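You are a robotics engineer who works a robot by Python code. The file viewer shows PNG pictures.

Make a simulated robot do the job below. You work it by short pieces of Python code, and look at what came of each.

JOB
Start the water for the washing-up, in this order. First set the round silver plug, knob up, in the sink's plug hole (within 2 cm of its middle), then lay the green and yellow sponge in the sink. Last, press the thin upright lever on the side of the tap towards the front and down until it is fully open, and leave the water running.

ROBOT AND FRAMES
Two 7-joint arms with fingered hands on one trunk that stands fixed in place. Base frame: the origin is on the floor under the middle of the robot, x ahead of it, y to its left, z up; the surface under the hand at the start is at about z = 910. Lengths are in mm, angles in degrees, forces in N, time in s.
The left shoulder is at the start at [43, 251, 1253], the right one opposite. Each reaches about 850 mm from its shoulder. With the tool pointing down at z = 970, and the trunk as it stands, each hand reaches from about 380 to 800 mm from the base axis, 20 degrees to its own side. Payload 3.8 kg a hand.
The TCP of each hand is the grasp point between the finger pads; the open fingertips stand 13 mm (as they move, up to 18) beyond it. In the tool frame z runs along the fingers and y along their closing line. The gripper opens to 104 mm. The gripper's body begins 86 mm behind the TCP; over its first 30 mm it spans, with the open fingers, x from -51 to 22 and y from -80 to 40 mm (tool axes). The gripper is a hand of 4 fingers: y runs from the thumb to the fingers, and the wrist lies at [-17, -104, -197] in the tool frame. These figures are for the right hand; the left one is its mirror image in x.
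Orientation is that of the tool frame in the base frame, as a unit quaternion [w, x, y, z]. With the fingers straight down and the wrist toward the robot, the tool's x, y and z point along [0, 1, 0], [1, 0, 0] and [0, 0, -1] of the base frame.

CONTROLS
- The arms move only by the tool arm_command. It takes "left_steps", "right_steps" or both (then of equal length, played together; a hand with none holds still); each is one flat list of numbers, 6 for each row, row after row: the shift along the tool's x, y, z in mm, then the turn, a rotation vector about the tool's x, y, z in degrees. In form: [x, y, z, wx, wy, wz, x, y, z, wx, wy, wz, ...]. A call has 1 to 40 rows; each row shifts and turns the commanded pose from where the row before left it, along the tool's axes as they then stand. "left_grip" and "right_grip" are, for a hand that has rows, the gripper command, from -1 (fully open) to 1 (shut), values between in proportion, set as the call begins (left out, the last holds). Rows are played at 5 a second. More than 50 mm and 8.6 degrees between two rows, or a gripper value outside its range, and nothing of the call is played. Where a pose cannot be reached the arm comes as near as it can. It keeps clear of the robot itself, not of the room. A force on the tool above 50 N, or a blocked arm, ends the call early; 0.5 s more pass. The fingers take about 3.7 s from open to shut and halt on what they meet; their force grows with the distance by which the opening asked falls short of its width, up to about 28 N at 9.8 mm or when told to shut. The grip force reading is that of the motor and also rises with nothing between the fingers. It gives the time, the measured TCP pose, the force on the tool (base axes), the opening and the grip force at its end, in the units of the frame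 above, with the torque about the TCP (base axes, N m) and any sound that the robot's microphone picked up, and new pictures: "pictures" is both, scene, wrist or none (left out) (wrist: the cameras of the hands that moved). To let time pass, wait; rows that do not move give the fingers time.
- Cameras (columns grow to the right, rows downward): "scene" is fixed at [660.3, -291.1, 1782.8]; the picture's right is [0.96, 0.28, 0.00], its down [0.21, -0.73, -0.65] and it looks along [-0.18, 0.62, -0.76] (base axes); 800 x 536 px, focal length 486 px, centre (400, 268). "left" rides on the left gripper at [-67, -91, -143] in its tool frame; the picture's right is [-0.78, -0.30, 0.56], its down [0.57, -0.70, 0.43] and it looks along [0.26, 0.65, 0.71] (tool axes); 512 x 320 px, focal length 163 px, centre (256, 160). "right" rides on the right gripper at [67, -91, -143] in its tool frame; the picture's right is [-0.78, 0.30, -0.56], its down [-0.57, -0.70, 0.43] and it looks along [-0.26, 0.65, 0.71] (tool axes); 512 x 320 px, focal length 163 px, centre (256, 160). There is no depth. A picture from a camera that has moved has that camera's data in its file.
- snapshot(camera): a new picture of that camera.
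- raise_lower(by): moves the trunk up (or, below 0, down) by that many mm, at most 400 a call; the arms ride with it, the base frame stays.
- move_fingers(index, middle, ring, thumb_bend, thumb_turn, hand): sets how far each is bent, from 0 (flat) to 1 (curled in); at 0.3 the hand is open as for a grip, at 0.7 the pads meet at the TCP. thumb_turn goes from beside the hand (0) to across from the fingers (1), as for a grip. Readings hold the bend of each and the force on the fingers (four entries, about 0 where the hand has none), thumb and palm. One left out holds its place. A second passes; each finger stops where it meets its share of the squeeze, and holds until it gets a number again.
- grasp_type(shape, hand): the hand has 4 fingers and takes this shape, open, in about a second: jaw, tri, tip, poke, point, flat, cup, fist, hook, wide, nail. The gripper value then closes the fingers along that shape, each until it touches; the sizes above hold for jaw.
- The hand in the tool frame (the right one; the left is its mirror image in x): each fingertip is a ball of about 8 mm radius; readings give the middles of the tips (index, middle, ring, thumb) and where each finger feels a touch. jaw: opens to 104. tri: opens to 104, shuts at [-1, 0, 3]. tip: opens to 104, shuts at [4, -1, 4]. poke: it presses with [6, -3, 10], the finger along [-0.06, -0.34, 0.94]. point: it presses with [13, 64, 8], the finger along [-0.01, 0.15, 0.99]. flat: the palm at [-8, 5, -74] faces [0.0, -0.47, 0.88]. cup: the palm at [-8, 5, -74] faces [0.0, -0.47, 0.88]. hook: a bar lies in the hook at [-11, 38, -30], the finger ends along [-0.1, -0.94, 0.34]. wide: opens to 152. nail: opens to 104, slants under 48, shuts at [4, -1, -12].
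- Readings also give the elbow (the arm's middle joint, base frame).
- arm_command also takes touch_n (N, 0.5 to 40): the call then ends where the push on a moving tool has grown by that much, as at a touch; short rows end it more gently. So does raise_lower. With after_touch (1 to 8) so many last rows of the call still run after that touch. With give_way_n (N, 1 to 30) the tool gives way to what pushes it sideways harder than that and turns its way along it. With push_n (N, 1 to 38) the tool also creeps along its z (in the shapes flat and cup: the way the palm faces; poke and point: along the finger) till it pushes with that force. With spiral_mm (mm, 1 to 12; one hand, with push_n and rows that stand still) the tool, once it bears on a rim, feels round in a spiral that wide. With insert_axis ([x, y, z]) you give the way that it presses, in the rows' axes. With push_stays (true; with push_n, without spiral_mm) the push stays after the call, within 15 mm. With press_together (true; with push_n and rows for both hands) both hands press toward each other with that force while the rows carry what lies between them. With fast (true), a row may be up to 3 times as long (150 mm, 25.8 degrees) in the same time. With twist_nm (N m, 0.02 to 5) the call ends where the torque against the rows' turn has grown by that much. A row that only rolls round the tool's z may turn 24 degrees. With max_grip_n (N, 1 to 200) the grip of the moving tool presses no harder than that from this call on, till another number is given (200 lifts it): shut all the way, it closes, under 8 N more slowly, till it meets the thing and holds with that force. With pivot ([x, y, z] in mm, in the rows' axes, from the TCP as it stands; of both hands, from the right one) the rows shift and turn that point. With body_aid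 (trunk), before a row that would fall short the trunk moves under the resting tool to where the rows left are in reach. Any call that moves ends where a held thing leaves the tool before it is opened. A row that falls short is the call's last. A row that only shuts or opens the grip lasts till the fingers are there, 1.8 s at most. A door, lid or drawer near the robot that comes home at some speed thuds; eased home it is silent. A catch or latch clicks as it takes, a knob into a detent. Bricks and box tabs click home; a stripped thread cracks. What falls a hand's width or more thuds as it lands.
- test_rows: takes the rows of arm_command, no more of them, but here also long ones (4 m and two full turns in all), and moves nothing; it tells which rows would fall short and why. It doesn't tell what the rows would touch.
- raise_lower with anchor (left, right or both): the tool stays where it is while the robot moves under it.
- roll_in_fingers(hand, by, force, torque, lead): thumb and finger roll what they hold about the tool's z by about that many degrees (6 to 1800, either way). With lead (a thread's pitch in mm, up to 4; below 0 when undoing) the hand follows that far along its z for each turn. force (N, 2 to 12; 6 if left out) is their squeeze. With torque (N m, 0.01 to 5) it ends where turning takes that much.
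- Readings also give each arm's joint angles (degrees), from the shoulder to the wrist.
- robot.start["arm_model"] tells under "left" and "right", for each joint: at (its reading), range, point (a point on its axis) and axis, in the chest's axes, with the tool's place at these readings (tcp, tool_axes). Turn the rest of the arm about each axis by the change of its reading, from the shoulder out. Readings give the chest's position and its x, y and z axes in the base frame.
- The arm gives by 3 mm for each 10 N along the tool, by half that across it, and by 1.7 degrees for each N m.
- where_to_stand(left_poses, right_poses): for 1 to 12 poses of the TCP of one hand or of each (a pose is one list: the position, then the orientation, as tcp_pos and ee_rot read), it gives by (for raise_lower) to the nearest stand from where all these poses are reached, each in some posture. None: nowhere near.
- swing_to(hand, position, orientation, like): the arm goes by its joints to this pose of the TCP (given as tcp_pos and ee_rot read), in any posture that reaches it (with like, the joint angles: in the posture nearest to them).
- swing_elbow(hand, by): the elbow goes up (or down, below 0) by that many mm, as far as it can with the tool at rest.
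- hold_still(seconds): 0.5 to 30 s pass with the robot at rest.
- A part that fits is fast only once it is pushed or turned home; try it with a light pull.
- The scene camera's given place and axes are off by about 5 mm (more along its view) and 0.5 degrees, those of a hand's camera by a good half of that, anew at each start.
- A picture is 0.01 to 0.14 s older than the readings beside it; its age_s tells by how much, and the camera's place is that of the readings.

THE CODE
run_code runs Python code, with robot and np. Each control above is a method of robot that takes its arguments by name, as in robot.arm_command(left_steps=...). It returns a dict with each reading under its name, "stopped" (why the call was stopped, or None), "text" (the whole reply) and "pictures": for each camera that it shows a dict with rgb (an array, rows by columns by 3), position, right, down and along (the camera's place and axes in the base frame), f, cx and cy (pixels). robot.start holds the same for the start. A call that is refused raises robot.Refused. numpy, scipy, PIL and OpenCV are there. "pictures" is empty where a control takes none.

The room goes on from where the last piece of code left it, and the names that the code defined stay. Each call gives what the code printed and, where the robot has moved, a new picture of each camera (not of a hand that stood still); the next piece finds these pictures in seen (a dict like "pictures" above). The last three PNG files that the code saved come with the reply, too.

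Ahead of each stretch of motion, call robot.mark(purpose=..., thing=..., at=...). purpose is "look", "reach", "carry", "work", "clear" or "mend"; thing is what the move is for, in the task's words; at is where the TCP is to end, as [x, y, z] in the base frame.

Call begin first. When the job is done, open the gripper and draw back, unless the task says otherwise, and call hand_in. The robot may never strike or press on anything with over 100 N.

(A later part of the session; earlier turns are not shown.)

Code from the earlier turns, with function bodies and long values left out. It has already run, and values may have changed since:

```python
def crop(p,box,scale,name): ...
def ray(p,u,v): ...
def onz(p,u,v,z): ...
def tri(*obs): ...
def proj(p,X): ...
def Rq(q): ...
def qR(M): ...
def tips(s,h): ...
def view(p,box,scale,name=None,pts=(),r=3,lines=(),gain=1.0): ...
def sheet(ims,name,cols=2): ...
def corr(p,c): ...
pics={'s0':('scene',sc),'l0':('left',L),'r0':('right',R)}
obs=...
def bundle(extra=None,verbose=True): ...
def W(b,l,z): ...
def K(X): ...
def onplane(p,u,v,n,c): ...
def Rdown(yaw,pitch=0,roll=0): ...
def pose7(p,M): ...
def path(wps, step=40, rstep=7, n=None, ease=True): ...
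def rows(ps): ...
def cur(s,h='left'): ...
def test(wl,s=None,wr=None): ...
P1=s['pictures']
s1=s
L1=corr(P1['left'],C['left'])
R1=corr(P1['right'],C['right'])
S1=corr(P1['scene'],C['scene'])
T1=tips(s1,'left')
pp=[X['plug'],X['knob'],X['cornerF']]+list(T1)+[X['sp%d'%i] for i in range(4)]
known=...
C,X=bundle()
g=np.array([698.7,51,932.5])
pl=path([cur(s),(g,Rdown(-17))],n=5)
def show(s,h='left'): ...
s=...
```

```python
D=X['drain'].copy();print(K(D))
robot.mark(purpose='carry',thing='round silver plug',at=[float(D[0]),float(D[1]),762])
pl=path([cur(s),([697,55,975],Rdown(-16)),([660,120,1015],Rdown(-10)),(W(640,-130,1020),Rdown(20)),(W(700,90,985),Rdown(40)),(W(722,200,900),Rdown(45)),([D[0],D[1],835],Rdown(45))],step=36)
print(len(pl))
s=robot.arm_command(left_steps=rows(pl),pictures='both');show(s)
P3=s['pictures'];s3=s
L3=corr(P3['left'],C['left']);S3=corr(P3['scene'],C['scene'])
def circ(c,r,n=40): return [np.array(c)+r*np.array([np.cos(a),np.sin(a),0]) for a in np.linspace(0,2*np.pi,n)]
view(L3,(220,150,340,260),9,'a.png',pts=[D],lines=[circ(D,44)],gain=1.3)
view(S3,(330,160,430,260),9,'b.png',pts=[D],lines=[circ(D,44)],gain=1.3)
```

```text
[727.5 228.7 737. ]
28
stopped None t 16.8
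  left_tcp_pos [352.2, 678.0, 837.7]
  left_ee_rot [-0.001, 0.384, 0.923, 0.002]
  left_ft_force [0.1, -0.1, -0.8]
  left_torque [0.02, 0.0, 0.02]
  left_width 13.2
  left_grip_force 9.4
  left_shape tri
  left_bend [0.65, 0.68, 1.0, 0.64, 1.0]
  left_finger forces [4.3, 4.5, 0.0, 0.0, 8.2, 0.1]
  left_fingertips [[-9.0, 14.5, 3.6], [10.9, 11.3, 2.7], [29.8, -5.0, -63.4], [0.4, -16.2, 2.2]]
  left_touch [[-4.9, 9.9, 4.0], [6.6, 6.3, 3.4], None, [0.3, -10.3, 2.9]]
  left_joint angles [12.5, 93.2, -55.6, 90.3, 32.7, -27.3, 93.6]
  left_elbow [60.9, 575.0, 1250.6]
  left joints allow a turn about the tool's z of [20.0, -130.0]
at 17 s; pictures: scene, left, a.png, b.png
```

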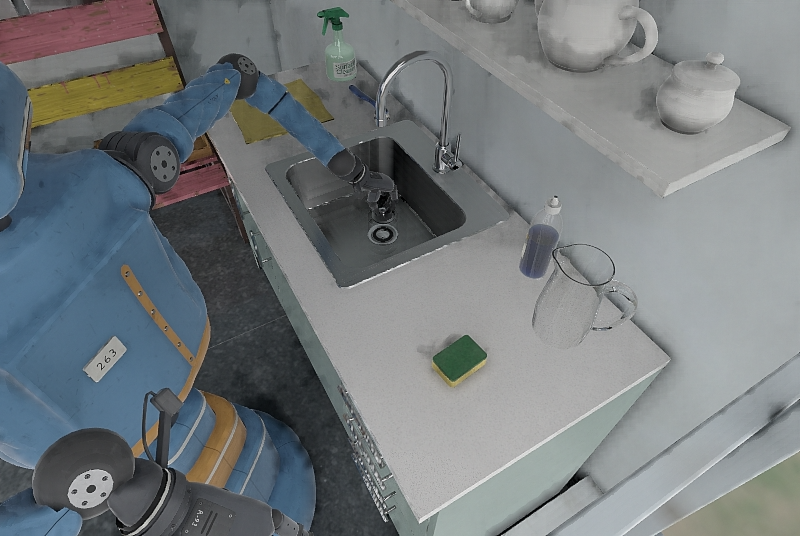

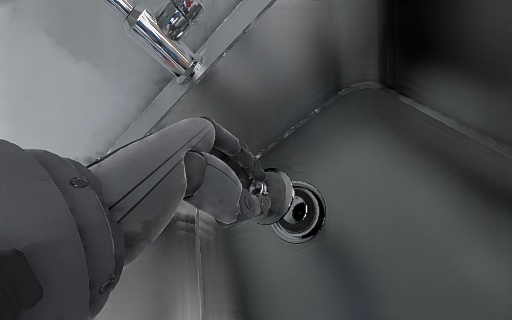

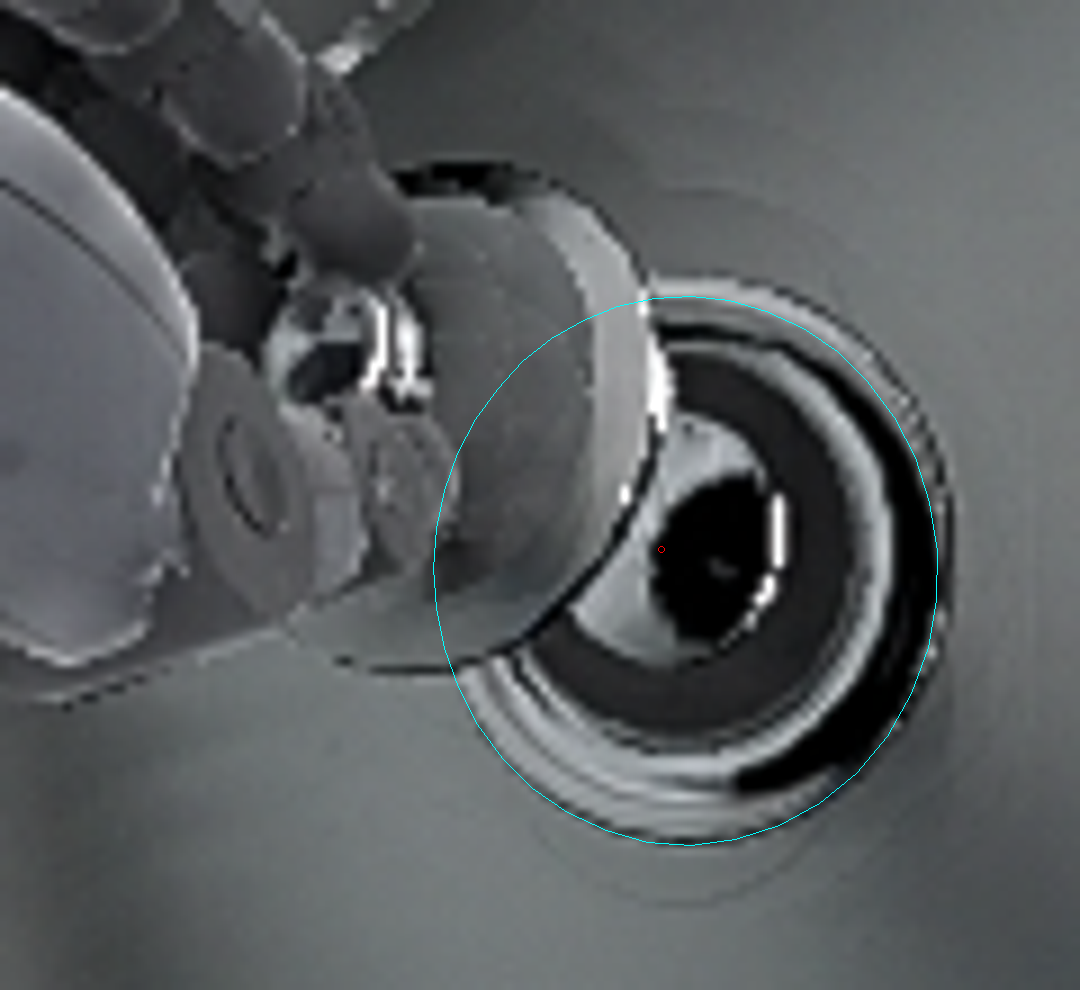

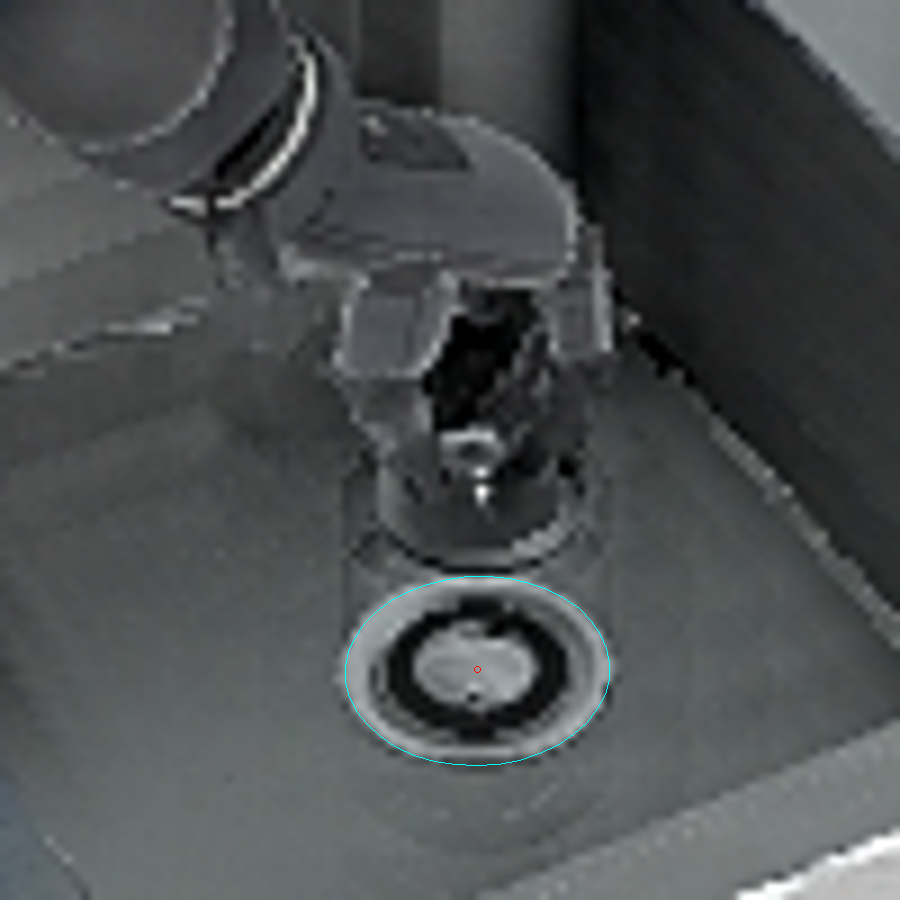

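```python
pics.update({'l3':('left',P3['left'])})
obs['drain'].append(('l3',220+667/9,150+540/9,.7))
C,X=bundle(verbose=False);D=X['drain'].copy();print(D)
robot.mark(purpose='carry',thing='round silver plug',at=[float(D[0]),float(D[1]),float(D[2]+25)])
pl=path([cur(s),([D[0],D[1],D[2]+42],Rdown(45))],n=4)
s=robot.arm_command(left_steps=rows(pl));show(s)
if s['stopped'] is None:
    pl=path([cur(s),([D[0],D[1],D[2]+34],Rdown(45)),([D[0],D[1],D[2]+12],Rdown(45))],n=10,ease=False)
    s=robot.arm_command(left_steps=rows(pl),touch_n=2.5,pictures='both');show(s)
    P4=s['pictures'];s4=s
    L4=corr(P4['left'],C['left']);S4=corr(P4['scene'],C['scene'])
    view(L4,(210,140,330,250),9,'a.png',pts=[D],lines=[circ(D,45)],gain=1.3)
    view(S4,(330,170,430,270),9,'b.png',pts=[D],gain=1.3)
```

```text
[351.8 676.3 738.8]
stopped None t 18.1
  left_tcp_pos [350.5, 676.8, 780.6]
  left_ee_rot [-0.001, 0.383, 0.924, -0.001]
  left_ft_force [0.5, -0.1, 0.3]
  left_torque [-0.06, -0.02, 0.02]
  left_width 13.3
  left_grip_force 9.6
  left_shape tri
  left_bend [0.65, 0.68, 1.0, 0.64, 1.0]
  left_finger forces [4.7, 4.2, 0.0, 0.1, 8.5, 0.0]
  left_fingertips [[-9.0, 14.5, 3.6], [10.9, 11.3, 2.7], [29.8, -5.0, -63.4], [-0.2, -16.0, 3.4]]
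  left_touch [[-5.5, 10.6, 4.3], [7.5, 7.6, 2.9], None, [-1.4, -9.6, 3.7]]
  left_joint angles [11.6, 84.2, -55.9, 82.2, 26.5, -25.9, 95.4]
  left_elbow [64.7, 568.5, 1199.7]
  left joints allow a turn about the tool's z of [20.0, -120.0]
stopped stopped in row 8 (left hand): the force on the tool changed by as much as was asked; the commanded pose now lies on the row's line, as far along as the tool got t 20.1
  left_tcp_pos [352.8, 675.7, 762.0]
  left_ee_rot [-0.001, 0.383, 0.924, -0.001]
  left_ft_force [-0.5, 0.3, -0.1]
  left_torque [0.02, 0.02, -0.01]
  left_width 13.3
  left_grip_force 10.1
  left_shape tri
  left_bend [0.65, 0.68, 1.0, 0.64, 1.0]
  left_finger forces [4.9, 5.2, 0.0, 0.0, 8.9, 0.0]
  left_fingertips [[-8.4, 14.6, 4.3], [10.9, 11.3, 2.7], [29.8, -5.0, -63.4], [-0.2, -16.0, 3.4]]
  left_touch [[-5.3, 9.8, 4.5], [6.5, 6.9, 3.6], None, [0.5, -9.8, 2.0]]
  left_joint angles [11.8, 81.1, -55.6, 79.1, 25.4, -25.6, 94.6]
  left_elbow [68.4, 564.9, 1182.1]
  left joints allow a turn about the tool's z of [20.0, -110.0]
  stopped in row 8 (left hand) the force on the tool changed by as much as was asked; the commanded pose now lies on the row's line, as far along as the tool got
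at 20 s; pictures: scene, left, a.png, b.png
```

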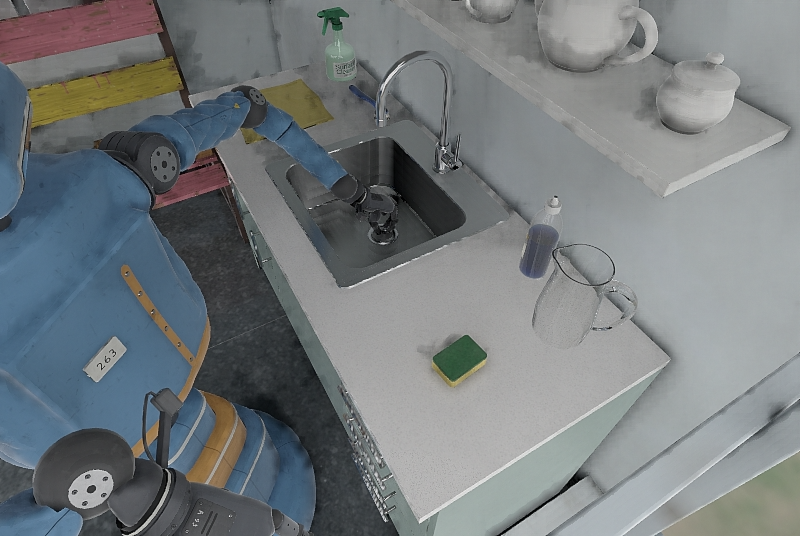

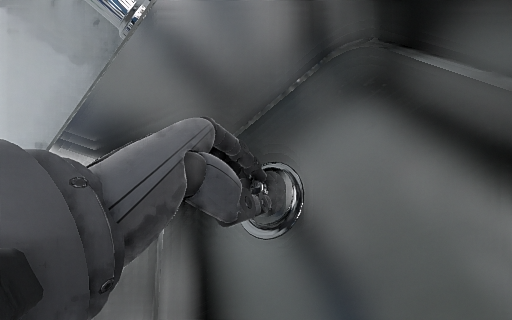

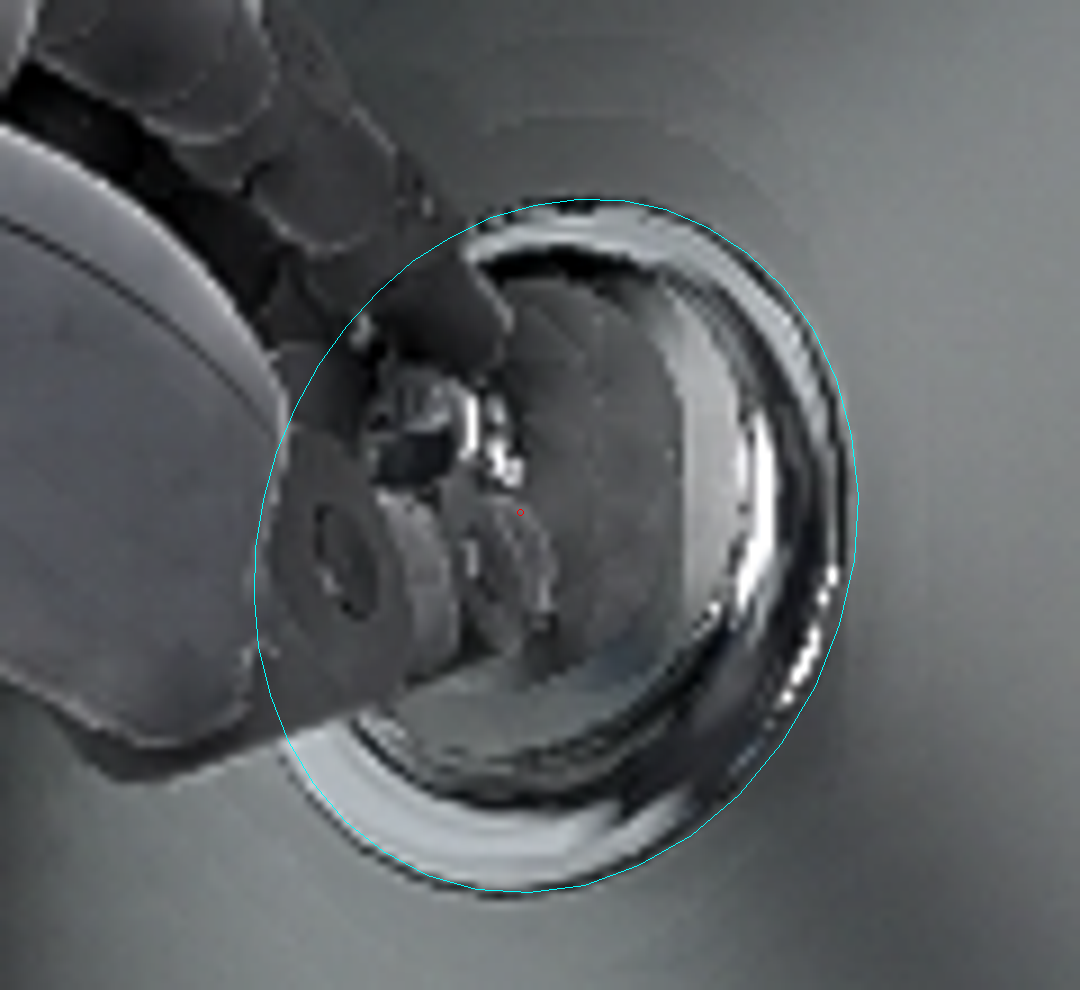

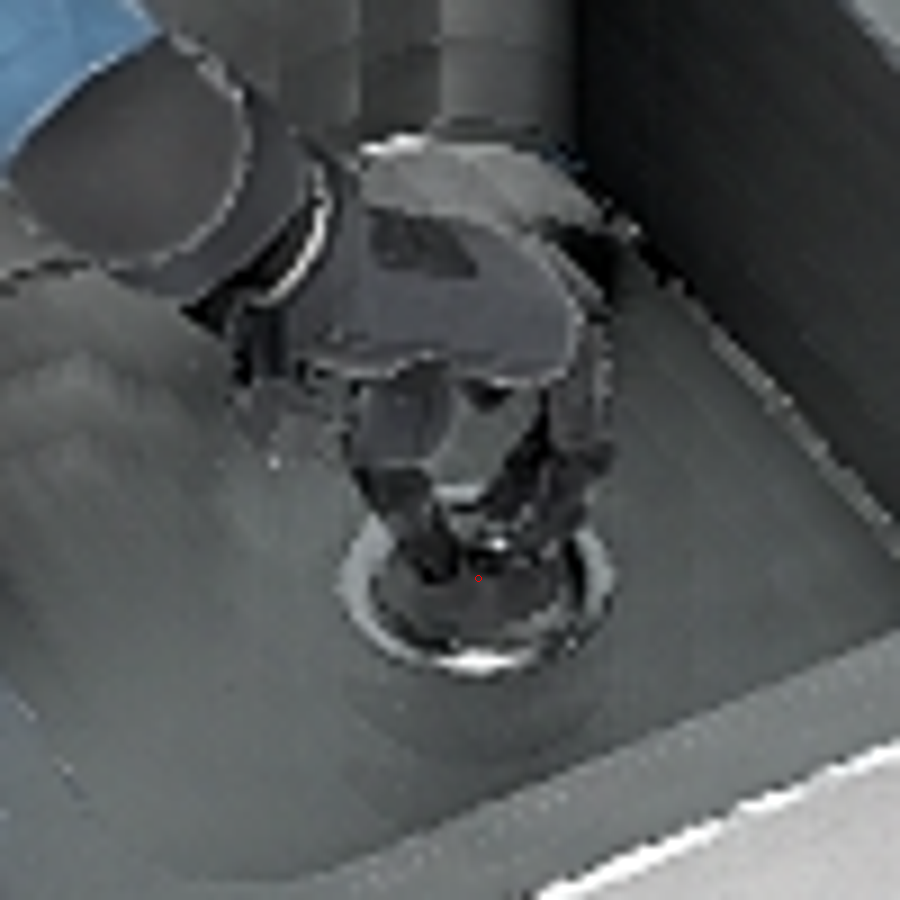

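```python
SP=np.mean([X['sp%d'%i] for i in range(4)],0);e=(X['sp1']-X['sp0'])+(X['sp2']-X['sp3']);e2=(X['sp0']-X['sp3'])+(X['sp1']-X['sp2'])
ys=(np.degrees(np.arctan2(e[1],e[0]))+np.degrees(np.arctan2(e2[1],e2[0]))-90)/2;print(SP,ys)
p0=cur(s)[0]
wp=[(p0+[0,0,55],Rdown(45)),(W(718,190,905),Rdown(42)),(W(695,80,985),Rdown(28)),(W(640,-150,1015),Rdown(-15)),([SP[0]-4,SP[1]+8,985],Rdown(ys+2)),([SP[0],SP[1],927],Rdown(ys))]
t=test(wp,s);print(t)
if t.startswith('every'):
    robot.mark(purpose='clear',thing='round silver plug',at=[float(a) for a in p0])
    s=robot.arm_command(left_steps=[0]*6,left_grip=0.2);show(s)
    if s['left_width']>28:
        robot.mark(purpose='reach',thing='green and yellow sponge',at=[float(SP[0]),float(SP[1]),927])
        pl=path([cur(s)]+wp,step=38);print(len(pl))
        s=robot.arm_command(left_steps=rows(pl),left_grip=-0.85,pictures='both');show(s)
        P5=s['pictures'];s5=s
        view(corr(P5['scene'],C['scene']),(345,200,420,265),12,'a.png',gain=1.3)
        Rr=corr(robot.snapshot(camera='right')['pictures']['right'],C['right'])
        view(Rr,(0,0,160,120),6,'b.png')
```

```text
[652.9 205.7 939.6] -37.9068302210505
every row is in reach
left fingertips at the last pose, as now bent (base frame): [[658.0, 191.0, 925.0], [668.0, 208.0, 926.0], [667.0, 232.0, 993.0], [640.0, 215.0, 926.0]]
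stopped None t 21.8
  left_tcp_pos [352.6, 676.1, 763.4]
  left_ee_rot [-0.001, 0.383, 0.924, -0.001]
  left_ft_force [-0.3, 0.1, -0.8]
  left_mean force [-0.11, 0.28, -0.05]
  left_torque [-0.01, -0.02, 0.0]
  left_width 41.4
  left_grip_force 0.1
  left_shape tri
  left_bend [0.54, 0.54, 0.95, 0.54, 1.0]
  left_finger forces [0.0, 0.0, 0.1, 0.0, 0.0, 0.0]
  left_fingertips [[-8.9, 27.7, 4.7], [10.7, 29.1, 3.9], [30.0, -7.0, -54.5], [-0.2, -29.4, 3.2]]
  left_joint angles [11.6, 81.2, -55.6, 79.4, 25.2, -25.7, 94.9]
  left_elbow [70.3, 563.4, 1182.4]
  left joints allow a turn about the tool's z of [20.0, -110.0]
24
stopped None t 26.8
  left_tcp_pos [652.3, 205.7, 929.9]
  left_ee_rot [0.0, 0.899, 0.438, 0.0]
  left_ft_force [0.6, -0.4, 0.3]
  left_torque [-0.02, 0.02, 0.01]
  left_width 92.5
  left_grip_force 0.1
  left_shape tri
  left_bend [0.33, 0.33, 0.95, 0.36, 0.98]
  left_finger forces [0.0, 0.0, 0.0, 0.0, 0.0, 0.1]
  left_fingertips [[-12.5, 55.8, 4.1], [10.9, 55.9, 4.0], [30.0, -7.0, -54.5], [0.0, -56.5, 2.3]]
  left_joint angles [56.8, 26.6, -41.8, 67.4, 58.4, -64.6, -16.8]
  left_elbow [291.2, 375.8, 1091.8]
  left joints allow a turn about the tool's z of [40.0, -120.0]
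at 27 s; pictures: scene, left, a.png, b.png
```

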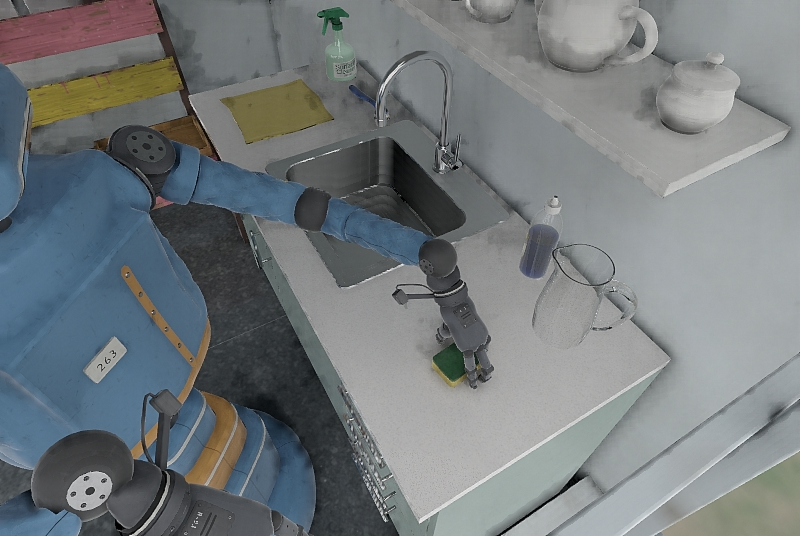

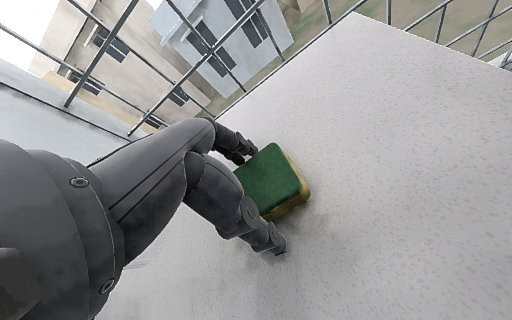

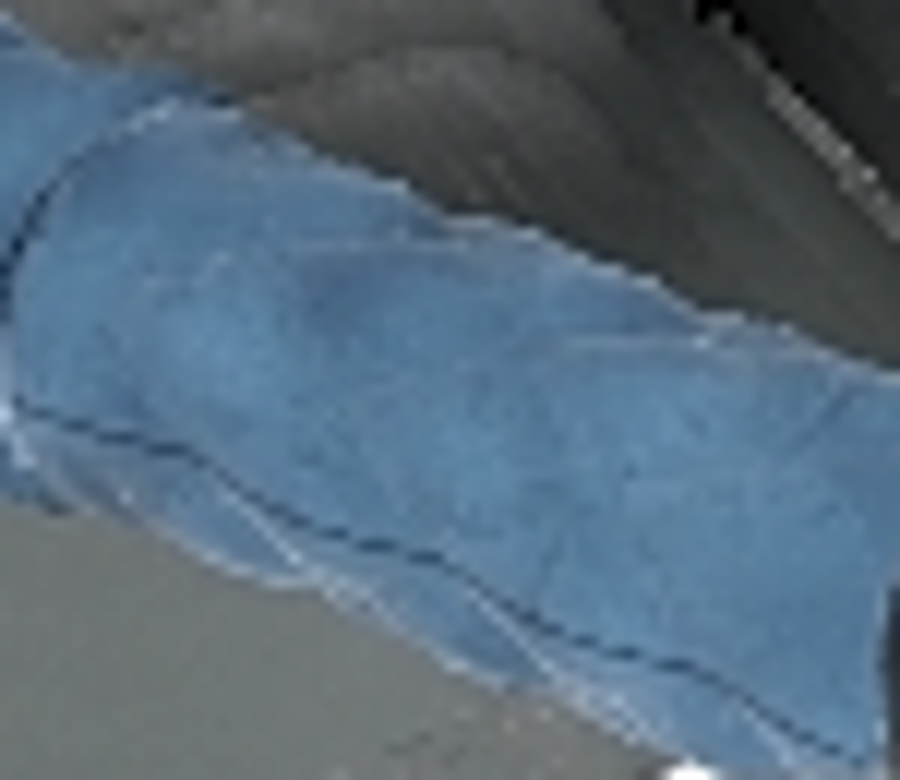

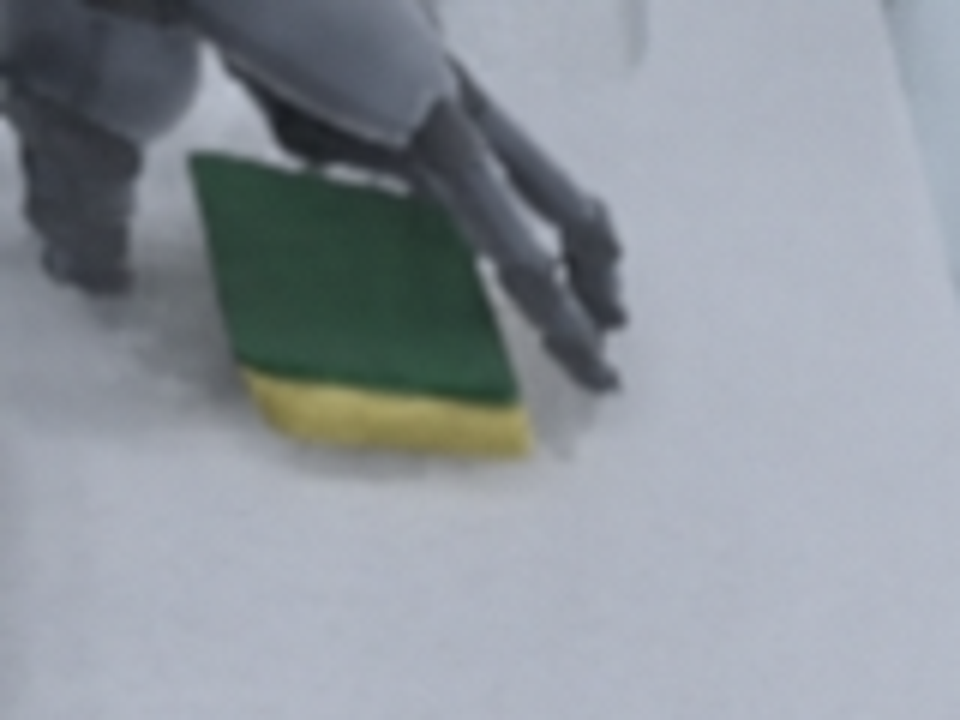

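```python
s=robot.arm_command(left_steps=[0,0,1.5,0,0,0]+[0]*6,left_grip=1,max_grip_n=9);show(s)
if s['left_width']>35 and s['left_finger forces'][4]>2:
    p0=cur(s)[0];G=W(715,110,760)
    robot.mark(purpose='carry',thing='green and yellow sponge',at=[float(a) for a in G])
    pl=path([cur(s),(p0+[-3,5,48],Rdown(ys+2)),(W(640,-170,1010),Rdown(-12)),(W(700,55,990),Rdown(20)),(W(715,108,900),Rdown(29)),(W(715,110,780),Rdown(30))],step=37);print(len(pl))
    s=robot.arm_command(left_steps=rows(pl));show(s)
    if s['stopped'] is None:
        pl=path([cur(s),(W(715,110,772),Rdown(30)),(W(715,110,752),Rdown(30))],n=9,ease=False)
        s=robot.arm_command(left_steps=rows(pl),touch_n=2.5,pictures='both');show(s)
        P6=s['pictures'];s6=s
        view(corr(P6['left'],C['left']),(130,100,360,320),4,'a.png',gain=1.4)
        view(corr(P6['scene'],C['scene']),(330,170,470,290),7,'b.png',gain=1.3)
```

```text
stopped None t 28.4
  left_tcp_pos [649.6, 206.1, 928.4]
  left_ee_rot [0.001, 0.899, 0.438, 0.0]
  left_ft_force [0.1, -0.4, 0.9]
  left_torque [-0.02, -0.01, 0.02]
  left_width 57.8
  left_grip_force 0.0
  left_shape tri
  left_bend [0.48, 0.48, 0.95, 0.47, 1.0]
  left_finger forces [0.1, 0.0, 0.0, 0.0, 0.0, 0.0]
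  left_fingertips [[-10.2, 35.7, 4.1], [10.9, 36.4, 4.3], [30.0, -7.0, -54.5], [-0.6, -38.1, 3.2]]
  left_joint angles [56.5, 26.7, -41.8, 67.5, 58.3, -64.4, -16.8]
  left_elbow [294.4, 377.7, 1094.3]
  left joints allow a turn about the tool's z of [40.0, -120.0]
at 28 s; pictures: scene, left
```

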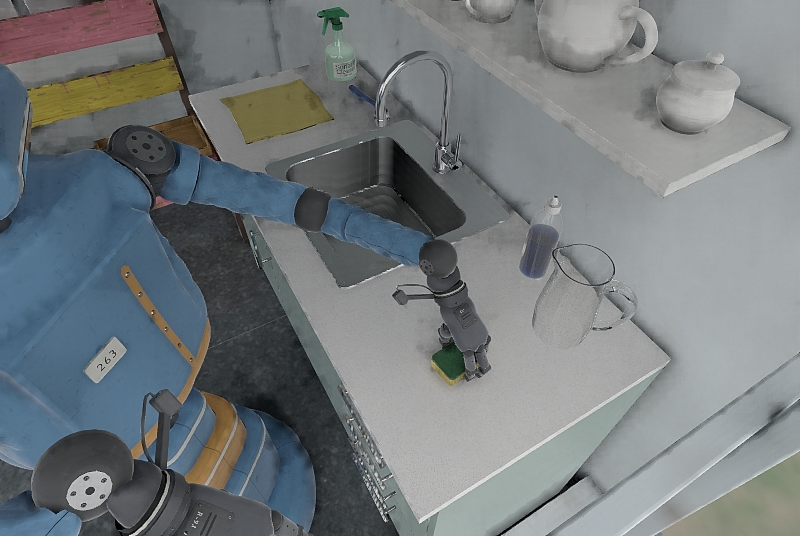

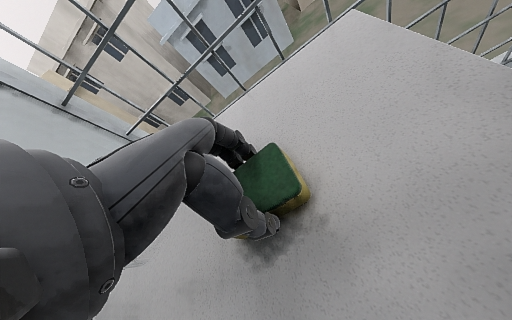

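```python
s=robot.snapshot(camera='left')
if 'left_width' not in s: s=robot.arm_command(left_steps=[0]*6,left_grip=1)
show(s)
if s['left_width']>35 and s['left_finger forces'][4]>2:
    p0=cur(s)[0];G=W(715,110,760)
    robot.mark(purpose='carry',thing='green and yellow sponge',at=[float(a) for a in G])
    pl=path([cur(s),(p0+[-3,5,48],Rdown(ys+2)),(W(640,-170,1010),Rdown(-12)),(W(700,55,990),Rdown(20)),(W(715,108,900),Rdown(29)),(W(715,110,780),Rdown(30))],step=37);print(len(pl))
    s=robot.arm_command(left_steps=rows(pl));show(s)
    if s['stopped'] is None:
        pl=path([cur(s),(W(715,110,772),Rdown(30)),(W(715,110,752),Rdown(30))],n=9,ease=False)
        s=robot.arm_command(left_steps=rows(pl),touch_n=2.5,pictures='both');show(s)
        P6=s['pictures'];s6=s
        view(corr(P6['left'],C['left']),(130,100,360,320),4,'a.png',gain=1.4)
        view(corr(P6['scene'],C['scene']),(330,170,470,290),7,'b.png',gain=1.3)
```

```text
stopped None t 29.1
  left_tcp_pos [649.6, 205.9, 928.3]
  left_ee_rot [0.0, 0.899, 0.438, 0.0]
  left_ft_force [0.4, 0.2, -0.1]
  left_mean force [-0.02, -0.29, 0.62]
  left_torque [0.01, 0.01, 0.0]
  left_width 51.4
  left_grip_force 0.1
  left_shape tri
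  left_bend [0.53, 0.54, 0.95, 0.46, 0.99]
  left_finger forces [0.0, 0.0, 0.1, 0.0, 0.0, 0.0]
  left_fingertips [[-8.7, 29.5, 4.4], [11.4, 28.4, 4.0], [30.0, -7.0, -54.5], [-0.9, -41.8, 3.3]]
  left_joint angles [56.5, 26.6, -41.9, 67.5, 58.3, -64.4, -16.8]
  left_elbow [294.4, 377.7, 1094.3]
  left joints allow a turn about the tool's z of [40.0, -120.0]
at 29 s; pictures: scene, left
```

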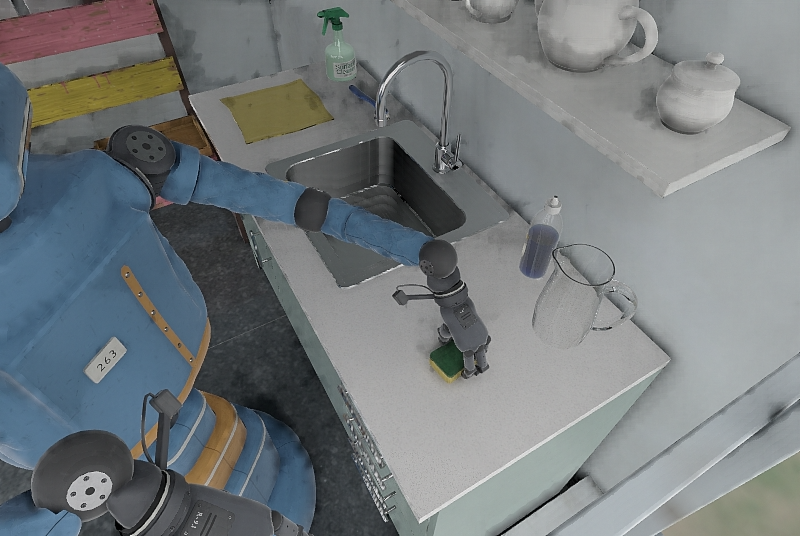

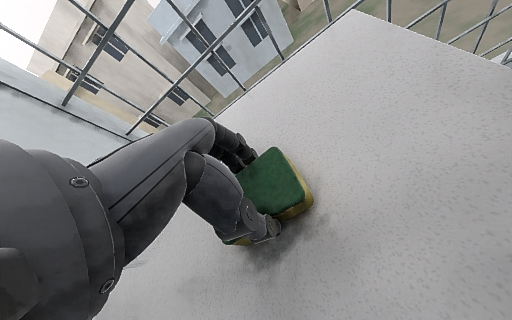

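```python
Ls=corr(robot.snapshot(camera='left')['pictures']['left'],C['left'])
Rr=corr(robot.snapshot(camera='right')['pictures']['right'],C['right'])
Ss=corr(seen['scene'],C['scene'])
tp=tips(s,'left')
view(Ls,(200,120,330,260),8,'a.png',pts=tp,gain=1.5)
view(Rr,(0,0,130,100),8,'b.png',pts=tp,gain=1.3)
view(Ss,(415,310,505,400),10,'c.png',pts=tp,gain=1.3)
print(s['text'])
```

```text
time_s: 29.1
left_tcp_pos: [649.6, 205.9, 928.3]
left_ee_rot: [0.0, 0.899, 0.438, 0.0]
left_ft_force: [0.4, 0.2, -0.1]
left_mean force: [-0.02, -0.29, 0.62]
left_torque: [0.01, 0.01, 0.0]
left_width: 51.4
left_grip_force: 0.1
left_shape: tri
left_bend: [0.53, 0.54, 0.95, 0.46, 0.99]
left_finger forces: [0.0, 0.0, 0.1, 0.0, 0.0, 0.0]
left_fingertips: [[-8.7, 29.5, 4.4], [11.4, 28.4, 4.0], [30.0, -7.0, -54.5], [-0.9, -41.8, 3.3]]
left_joint angles: [56.5, 26.6, -41.9, 67.5, 58.3, -64.4, -16.8]
left_elbow: [294.4, 377.7, 1094.3]
right_tcp_pos: [478.8, -222.2, 1159.9]
right_ee_rot: [0.0, 0.707, 0.707, -0.001]
right_ft_force: [-0.9, 0.5, -0.8]
right_mean force: [0.0, -0.02, -0.07]
right_torque: [0.0, -0.01, 0.01]
right_width: 103.9
right_grip_force: 0.1
right_shape: jaw
right_bend: [0.3, 0.3, 0.3, 0.3, 0.98]
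right_finger forces: [0.1, 0.0, 0.0, 0.0, 0.0, 0.0]
right_fingertips: [[12.6, 59.1, 2.3], [-10.9, 60.6, 3.9], [-34.7, 59.6, 0.1], [0.0, -59.6, 0.9]]
right_joint angles: [111.1, 56.2, -89.7, 124.0, -108.0, 83.0, -111.2]
right_elbow: [239.1, -502.3, 1315.2]
left joints allow a turn about the tool's z of: [40.0, -120.0]
trunk travel left (down, up): [-405.0, 351.0]
chest position: [26.4, -0.4, 1254.0]
chest axes: [[0.998, 0.0, -0.0635], [0.0, 1.0, 0.0002], [0.0635, -0.0002, 0.998]]
at 29 s; pictures: a.png, b.png, c.png
```

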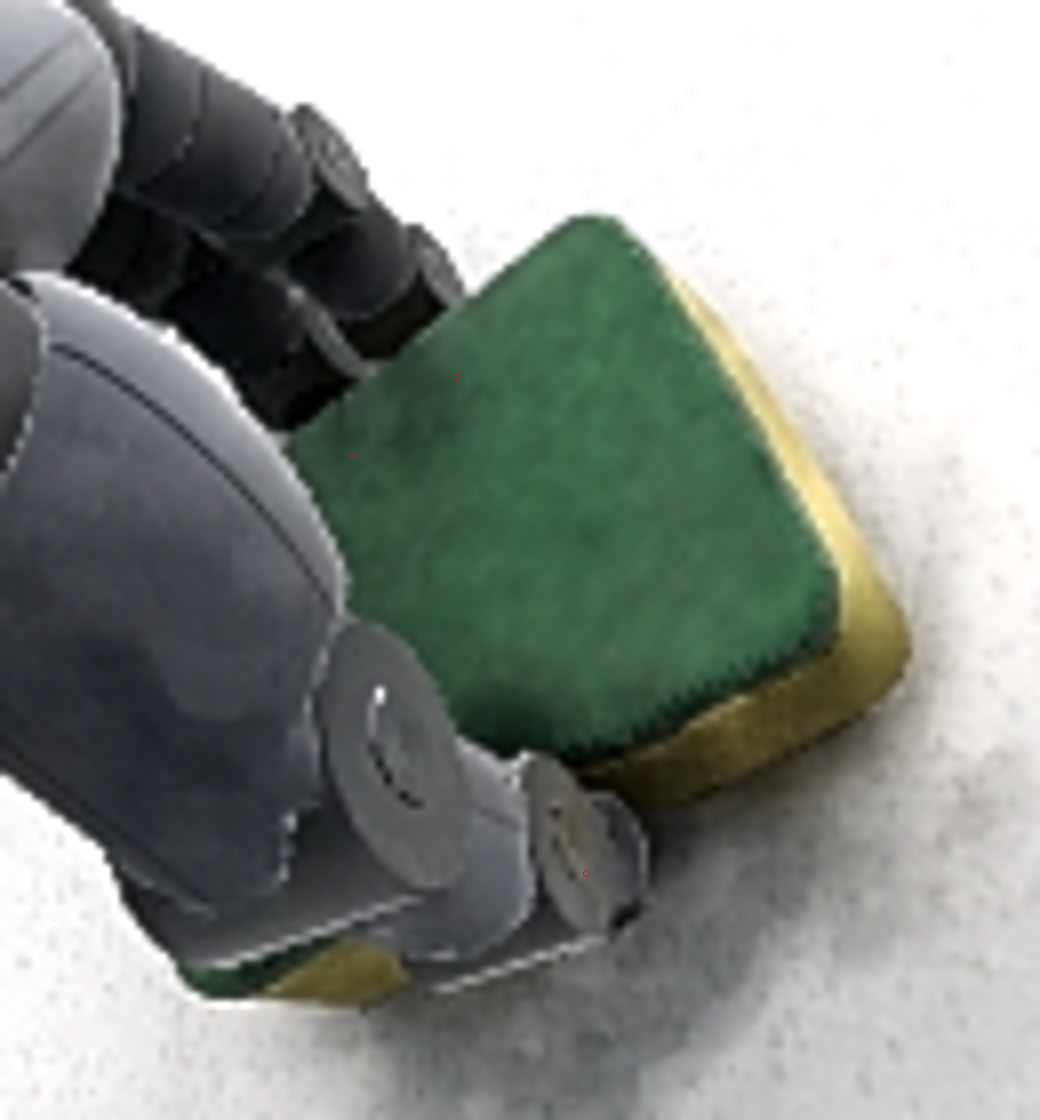

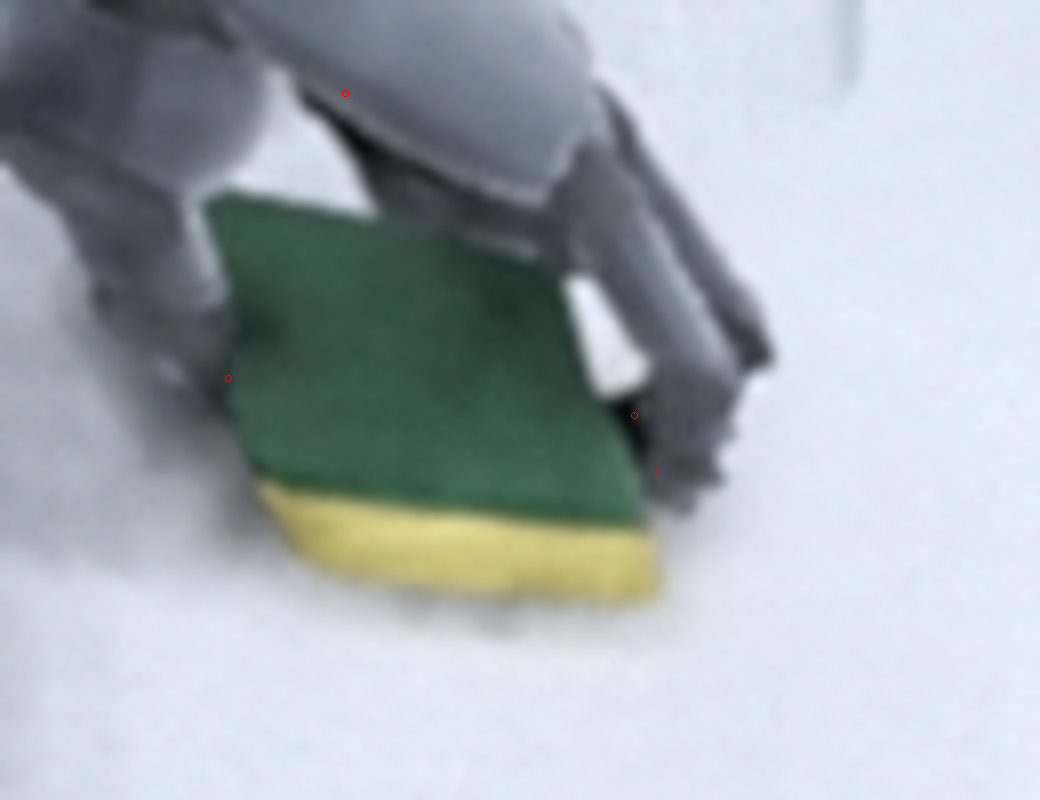

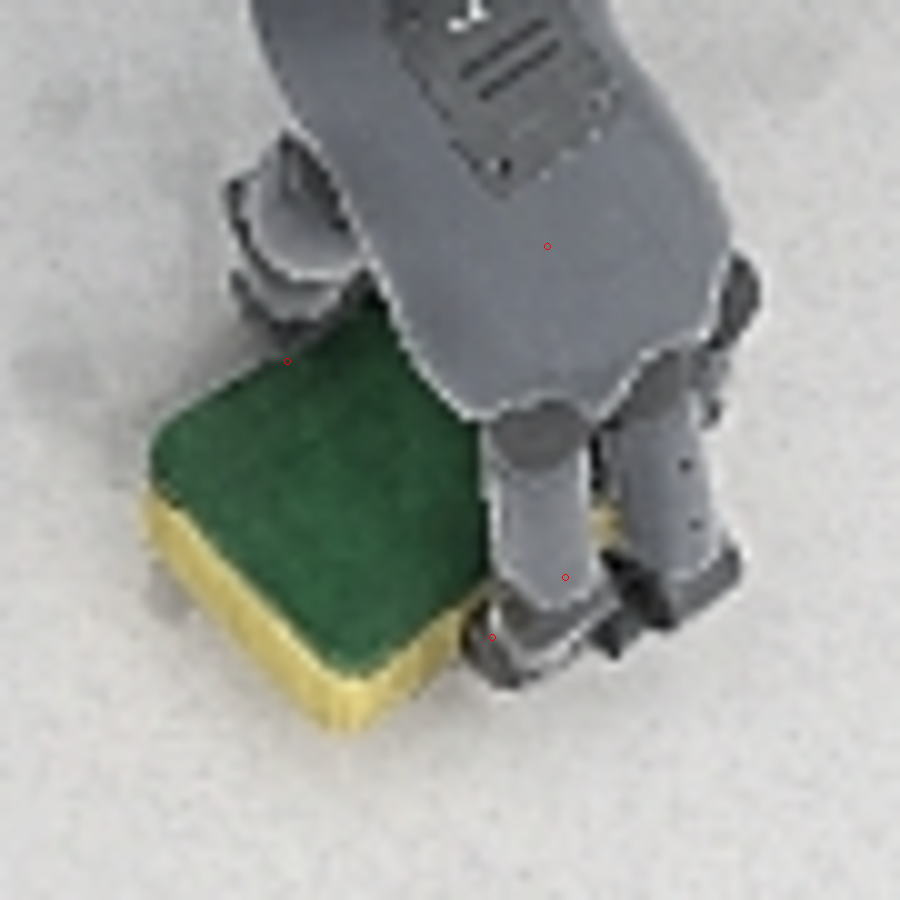

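```python
p0=cur(s)[0];G=W(715,110,760)
robot.mark(purpose='carry',thing='green and yellow sponge',at=[float(a) for a in G])
pl=path([cur(s),(p0+[-2,3,35],Rdown(ys+1)),(p0+[-18,28,68],Rdown(ys+6))],step=22);print(len(pl))
s=robot.arm_command(left_steps=rows(pl),left_grip=0.25,pictures='both');show(s)
view(corr(s['pictures']['left'],C['left']),(200,120,330,260),6,'a.png',gain=1.2)
```

```text
6
stopped None t 30.7
  left_tcp_pos [634.0, 232.6, 993.9]
  left_ee_rot [0.0, 0.873, 0.487, 0.001]
  left_ft_force [0.4, 0.7, 0.0]
  left_torque [0.01, -0.04, -0.01]
  left_width 36.4
  left_grip_force 1.5
  left_shape tri
  left_bend [0.59, 0.59, 1.0, 0.52, 1.0]
  left_finger forces [0.0, 0.0, 0.0, 0.1, 0.0, 0.0]
  left_fingertips [[-8.9, 22.7, 3.8], [11.1, 20.9, 4.4], [29.5, -6.8, -61.1], [0.2, -35.6, 3.6]]
  left_joint angles [57.7, 33.1, -39.1, 80.3, 56.5, -72.7, -4.5]
  left_elbow [281.9, 411.1, 1106.9]
  left joints allow a turn about the tool's z of [60.0, -140.0]
at 31 s; pictures: scene, left, a.png
```

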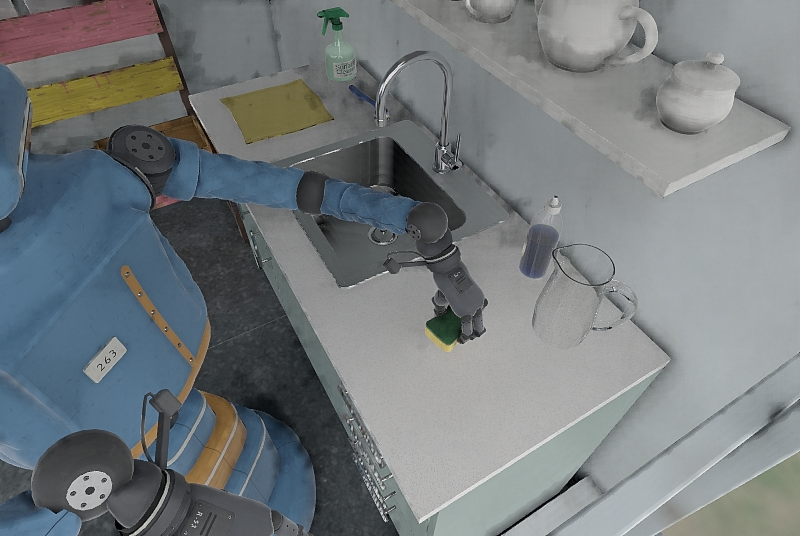

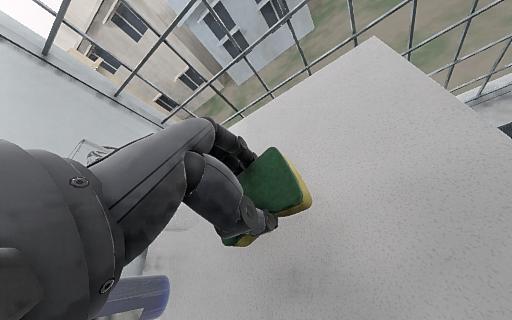

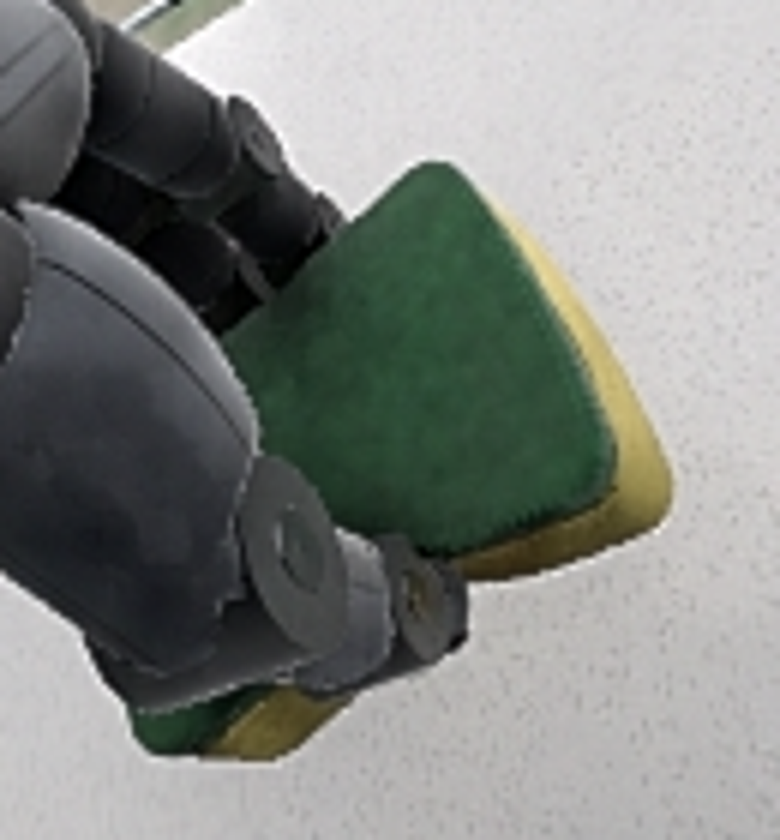

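```python
pl=path([cur(s),(W(640,-170,1010),Rdown(-12)),(W(700,55,990),Rdown(20)),(W(715,105,900),Rdown(29)),(W(715,107,778),Rdown(30))],step=37);print(len(pl))
s=robot.arm_command(left_steps=rows(pl));show(s)
if s['stopped'] is None:
    pl=path([cur(s),(W(715,107,757),Rdown(30))],n=5,ease=False)
    s=robot.arm_command(left_steps=rows(pl),touch_n=2.5,pictures='both');show(s)
    P6=s['pictures'];s6=s
    view(corr(P6['left'],C['left']),(130,100,360,320),4,'a.png',gain=1.4)
    view(corr(P6['scene'],C['scene']),(330,170,470,290),7,'b.png',gain=1.3)
```

```text
19
stopped None t 35.6
  left_tcp_pos [428.9, 583.0, 778.1]
  left_ee_rot [0.0, 0.501, 0.865, -0.002]
  left_ft_force [-0.2, 0.3, -0.7]
  left_torque [0.0, -0.01, -0.02]
  left_width 38.0
  left_grip_force 0.7
  left_shape tri
  left_bend [0.58, 0.59, 0.96, 0.49, 1.0]
  left_finger forces [0.0, 0.0, 0.0, 0.0, 0.0, 0.0]
  left_fingertips [[-8.4, 22.4, 4.6], [11.0, 21.5, 5.2], [28.9, -7.1, -54.7], [0.1, -37.7, 2.9]]
  left_joint angles [6.3, 70.8, -33.2, 85.8, 31.8, -35.4, 64.2]
  left_elbow [73.3, 549.8, 1130.5]
  left joints allow a turn about the tool's z of [20.0, -130.0]
stopped None t 37.1
  left_tcp_pos [428.2, 581.5, 757.1]
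  left_ee_rot [0.004, 0.502, 0.865, 0.002]
  left_ft_force [-0.6, 0.0, 1.2]
  left_torque [-0.03, 0.03, 0.01]
  left_width 38.0
  left_grip_force 0.6
  left_shape tri
  left_bend [0.58, 0.59, 0.96, 0.49, 1.0]
  left_finger forces [0.0, 0.0, 0.0, 0.0, 0.0, 0.0]
  left_fingertips [[-8.4, 22.4, 4.6], [11.0, 21.5, 5.2], [28.9, -7.1, -54.7], [0.1, -37.7, 2.9]]
  left_joint angles [6.1, 67.6, -33.3, 82.4, 29.1, -33.5, 64.1]
  left_elbow [72.0, 542.7, 1114.8]
  left joints allow a turn about the tool's z of [20.0, -120.0]
at 37 s; pictures: scene, left, a.png, b.png
```

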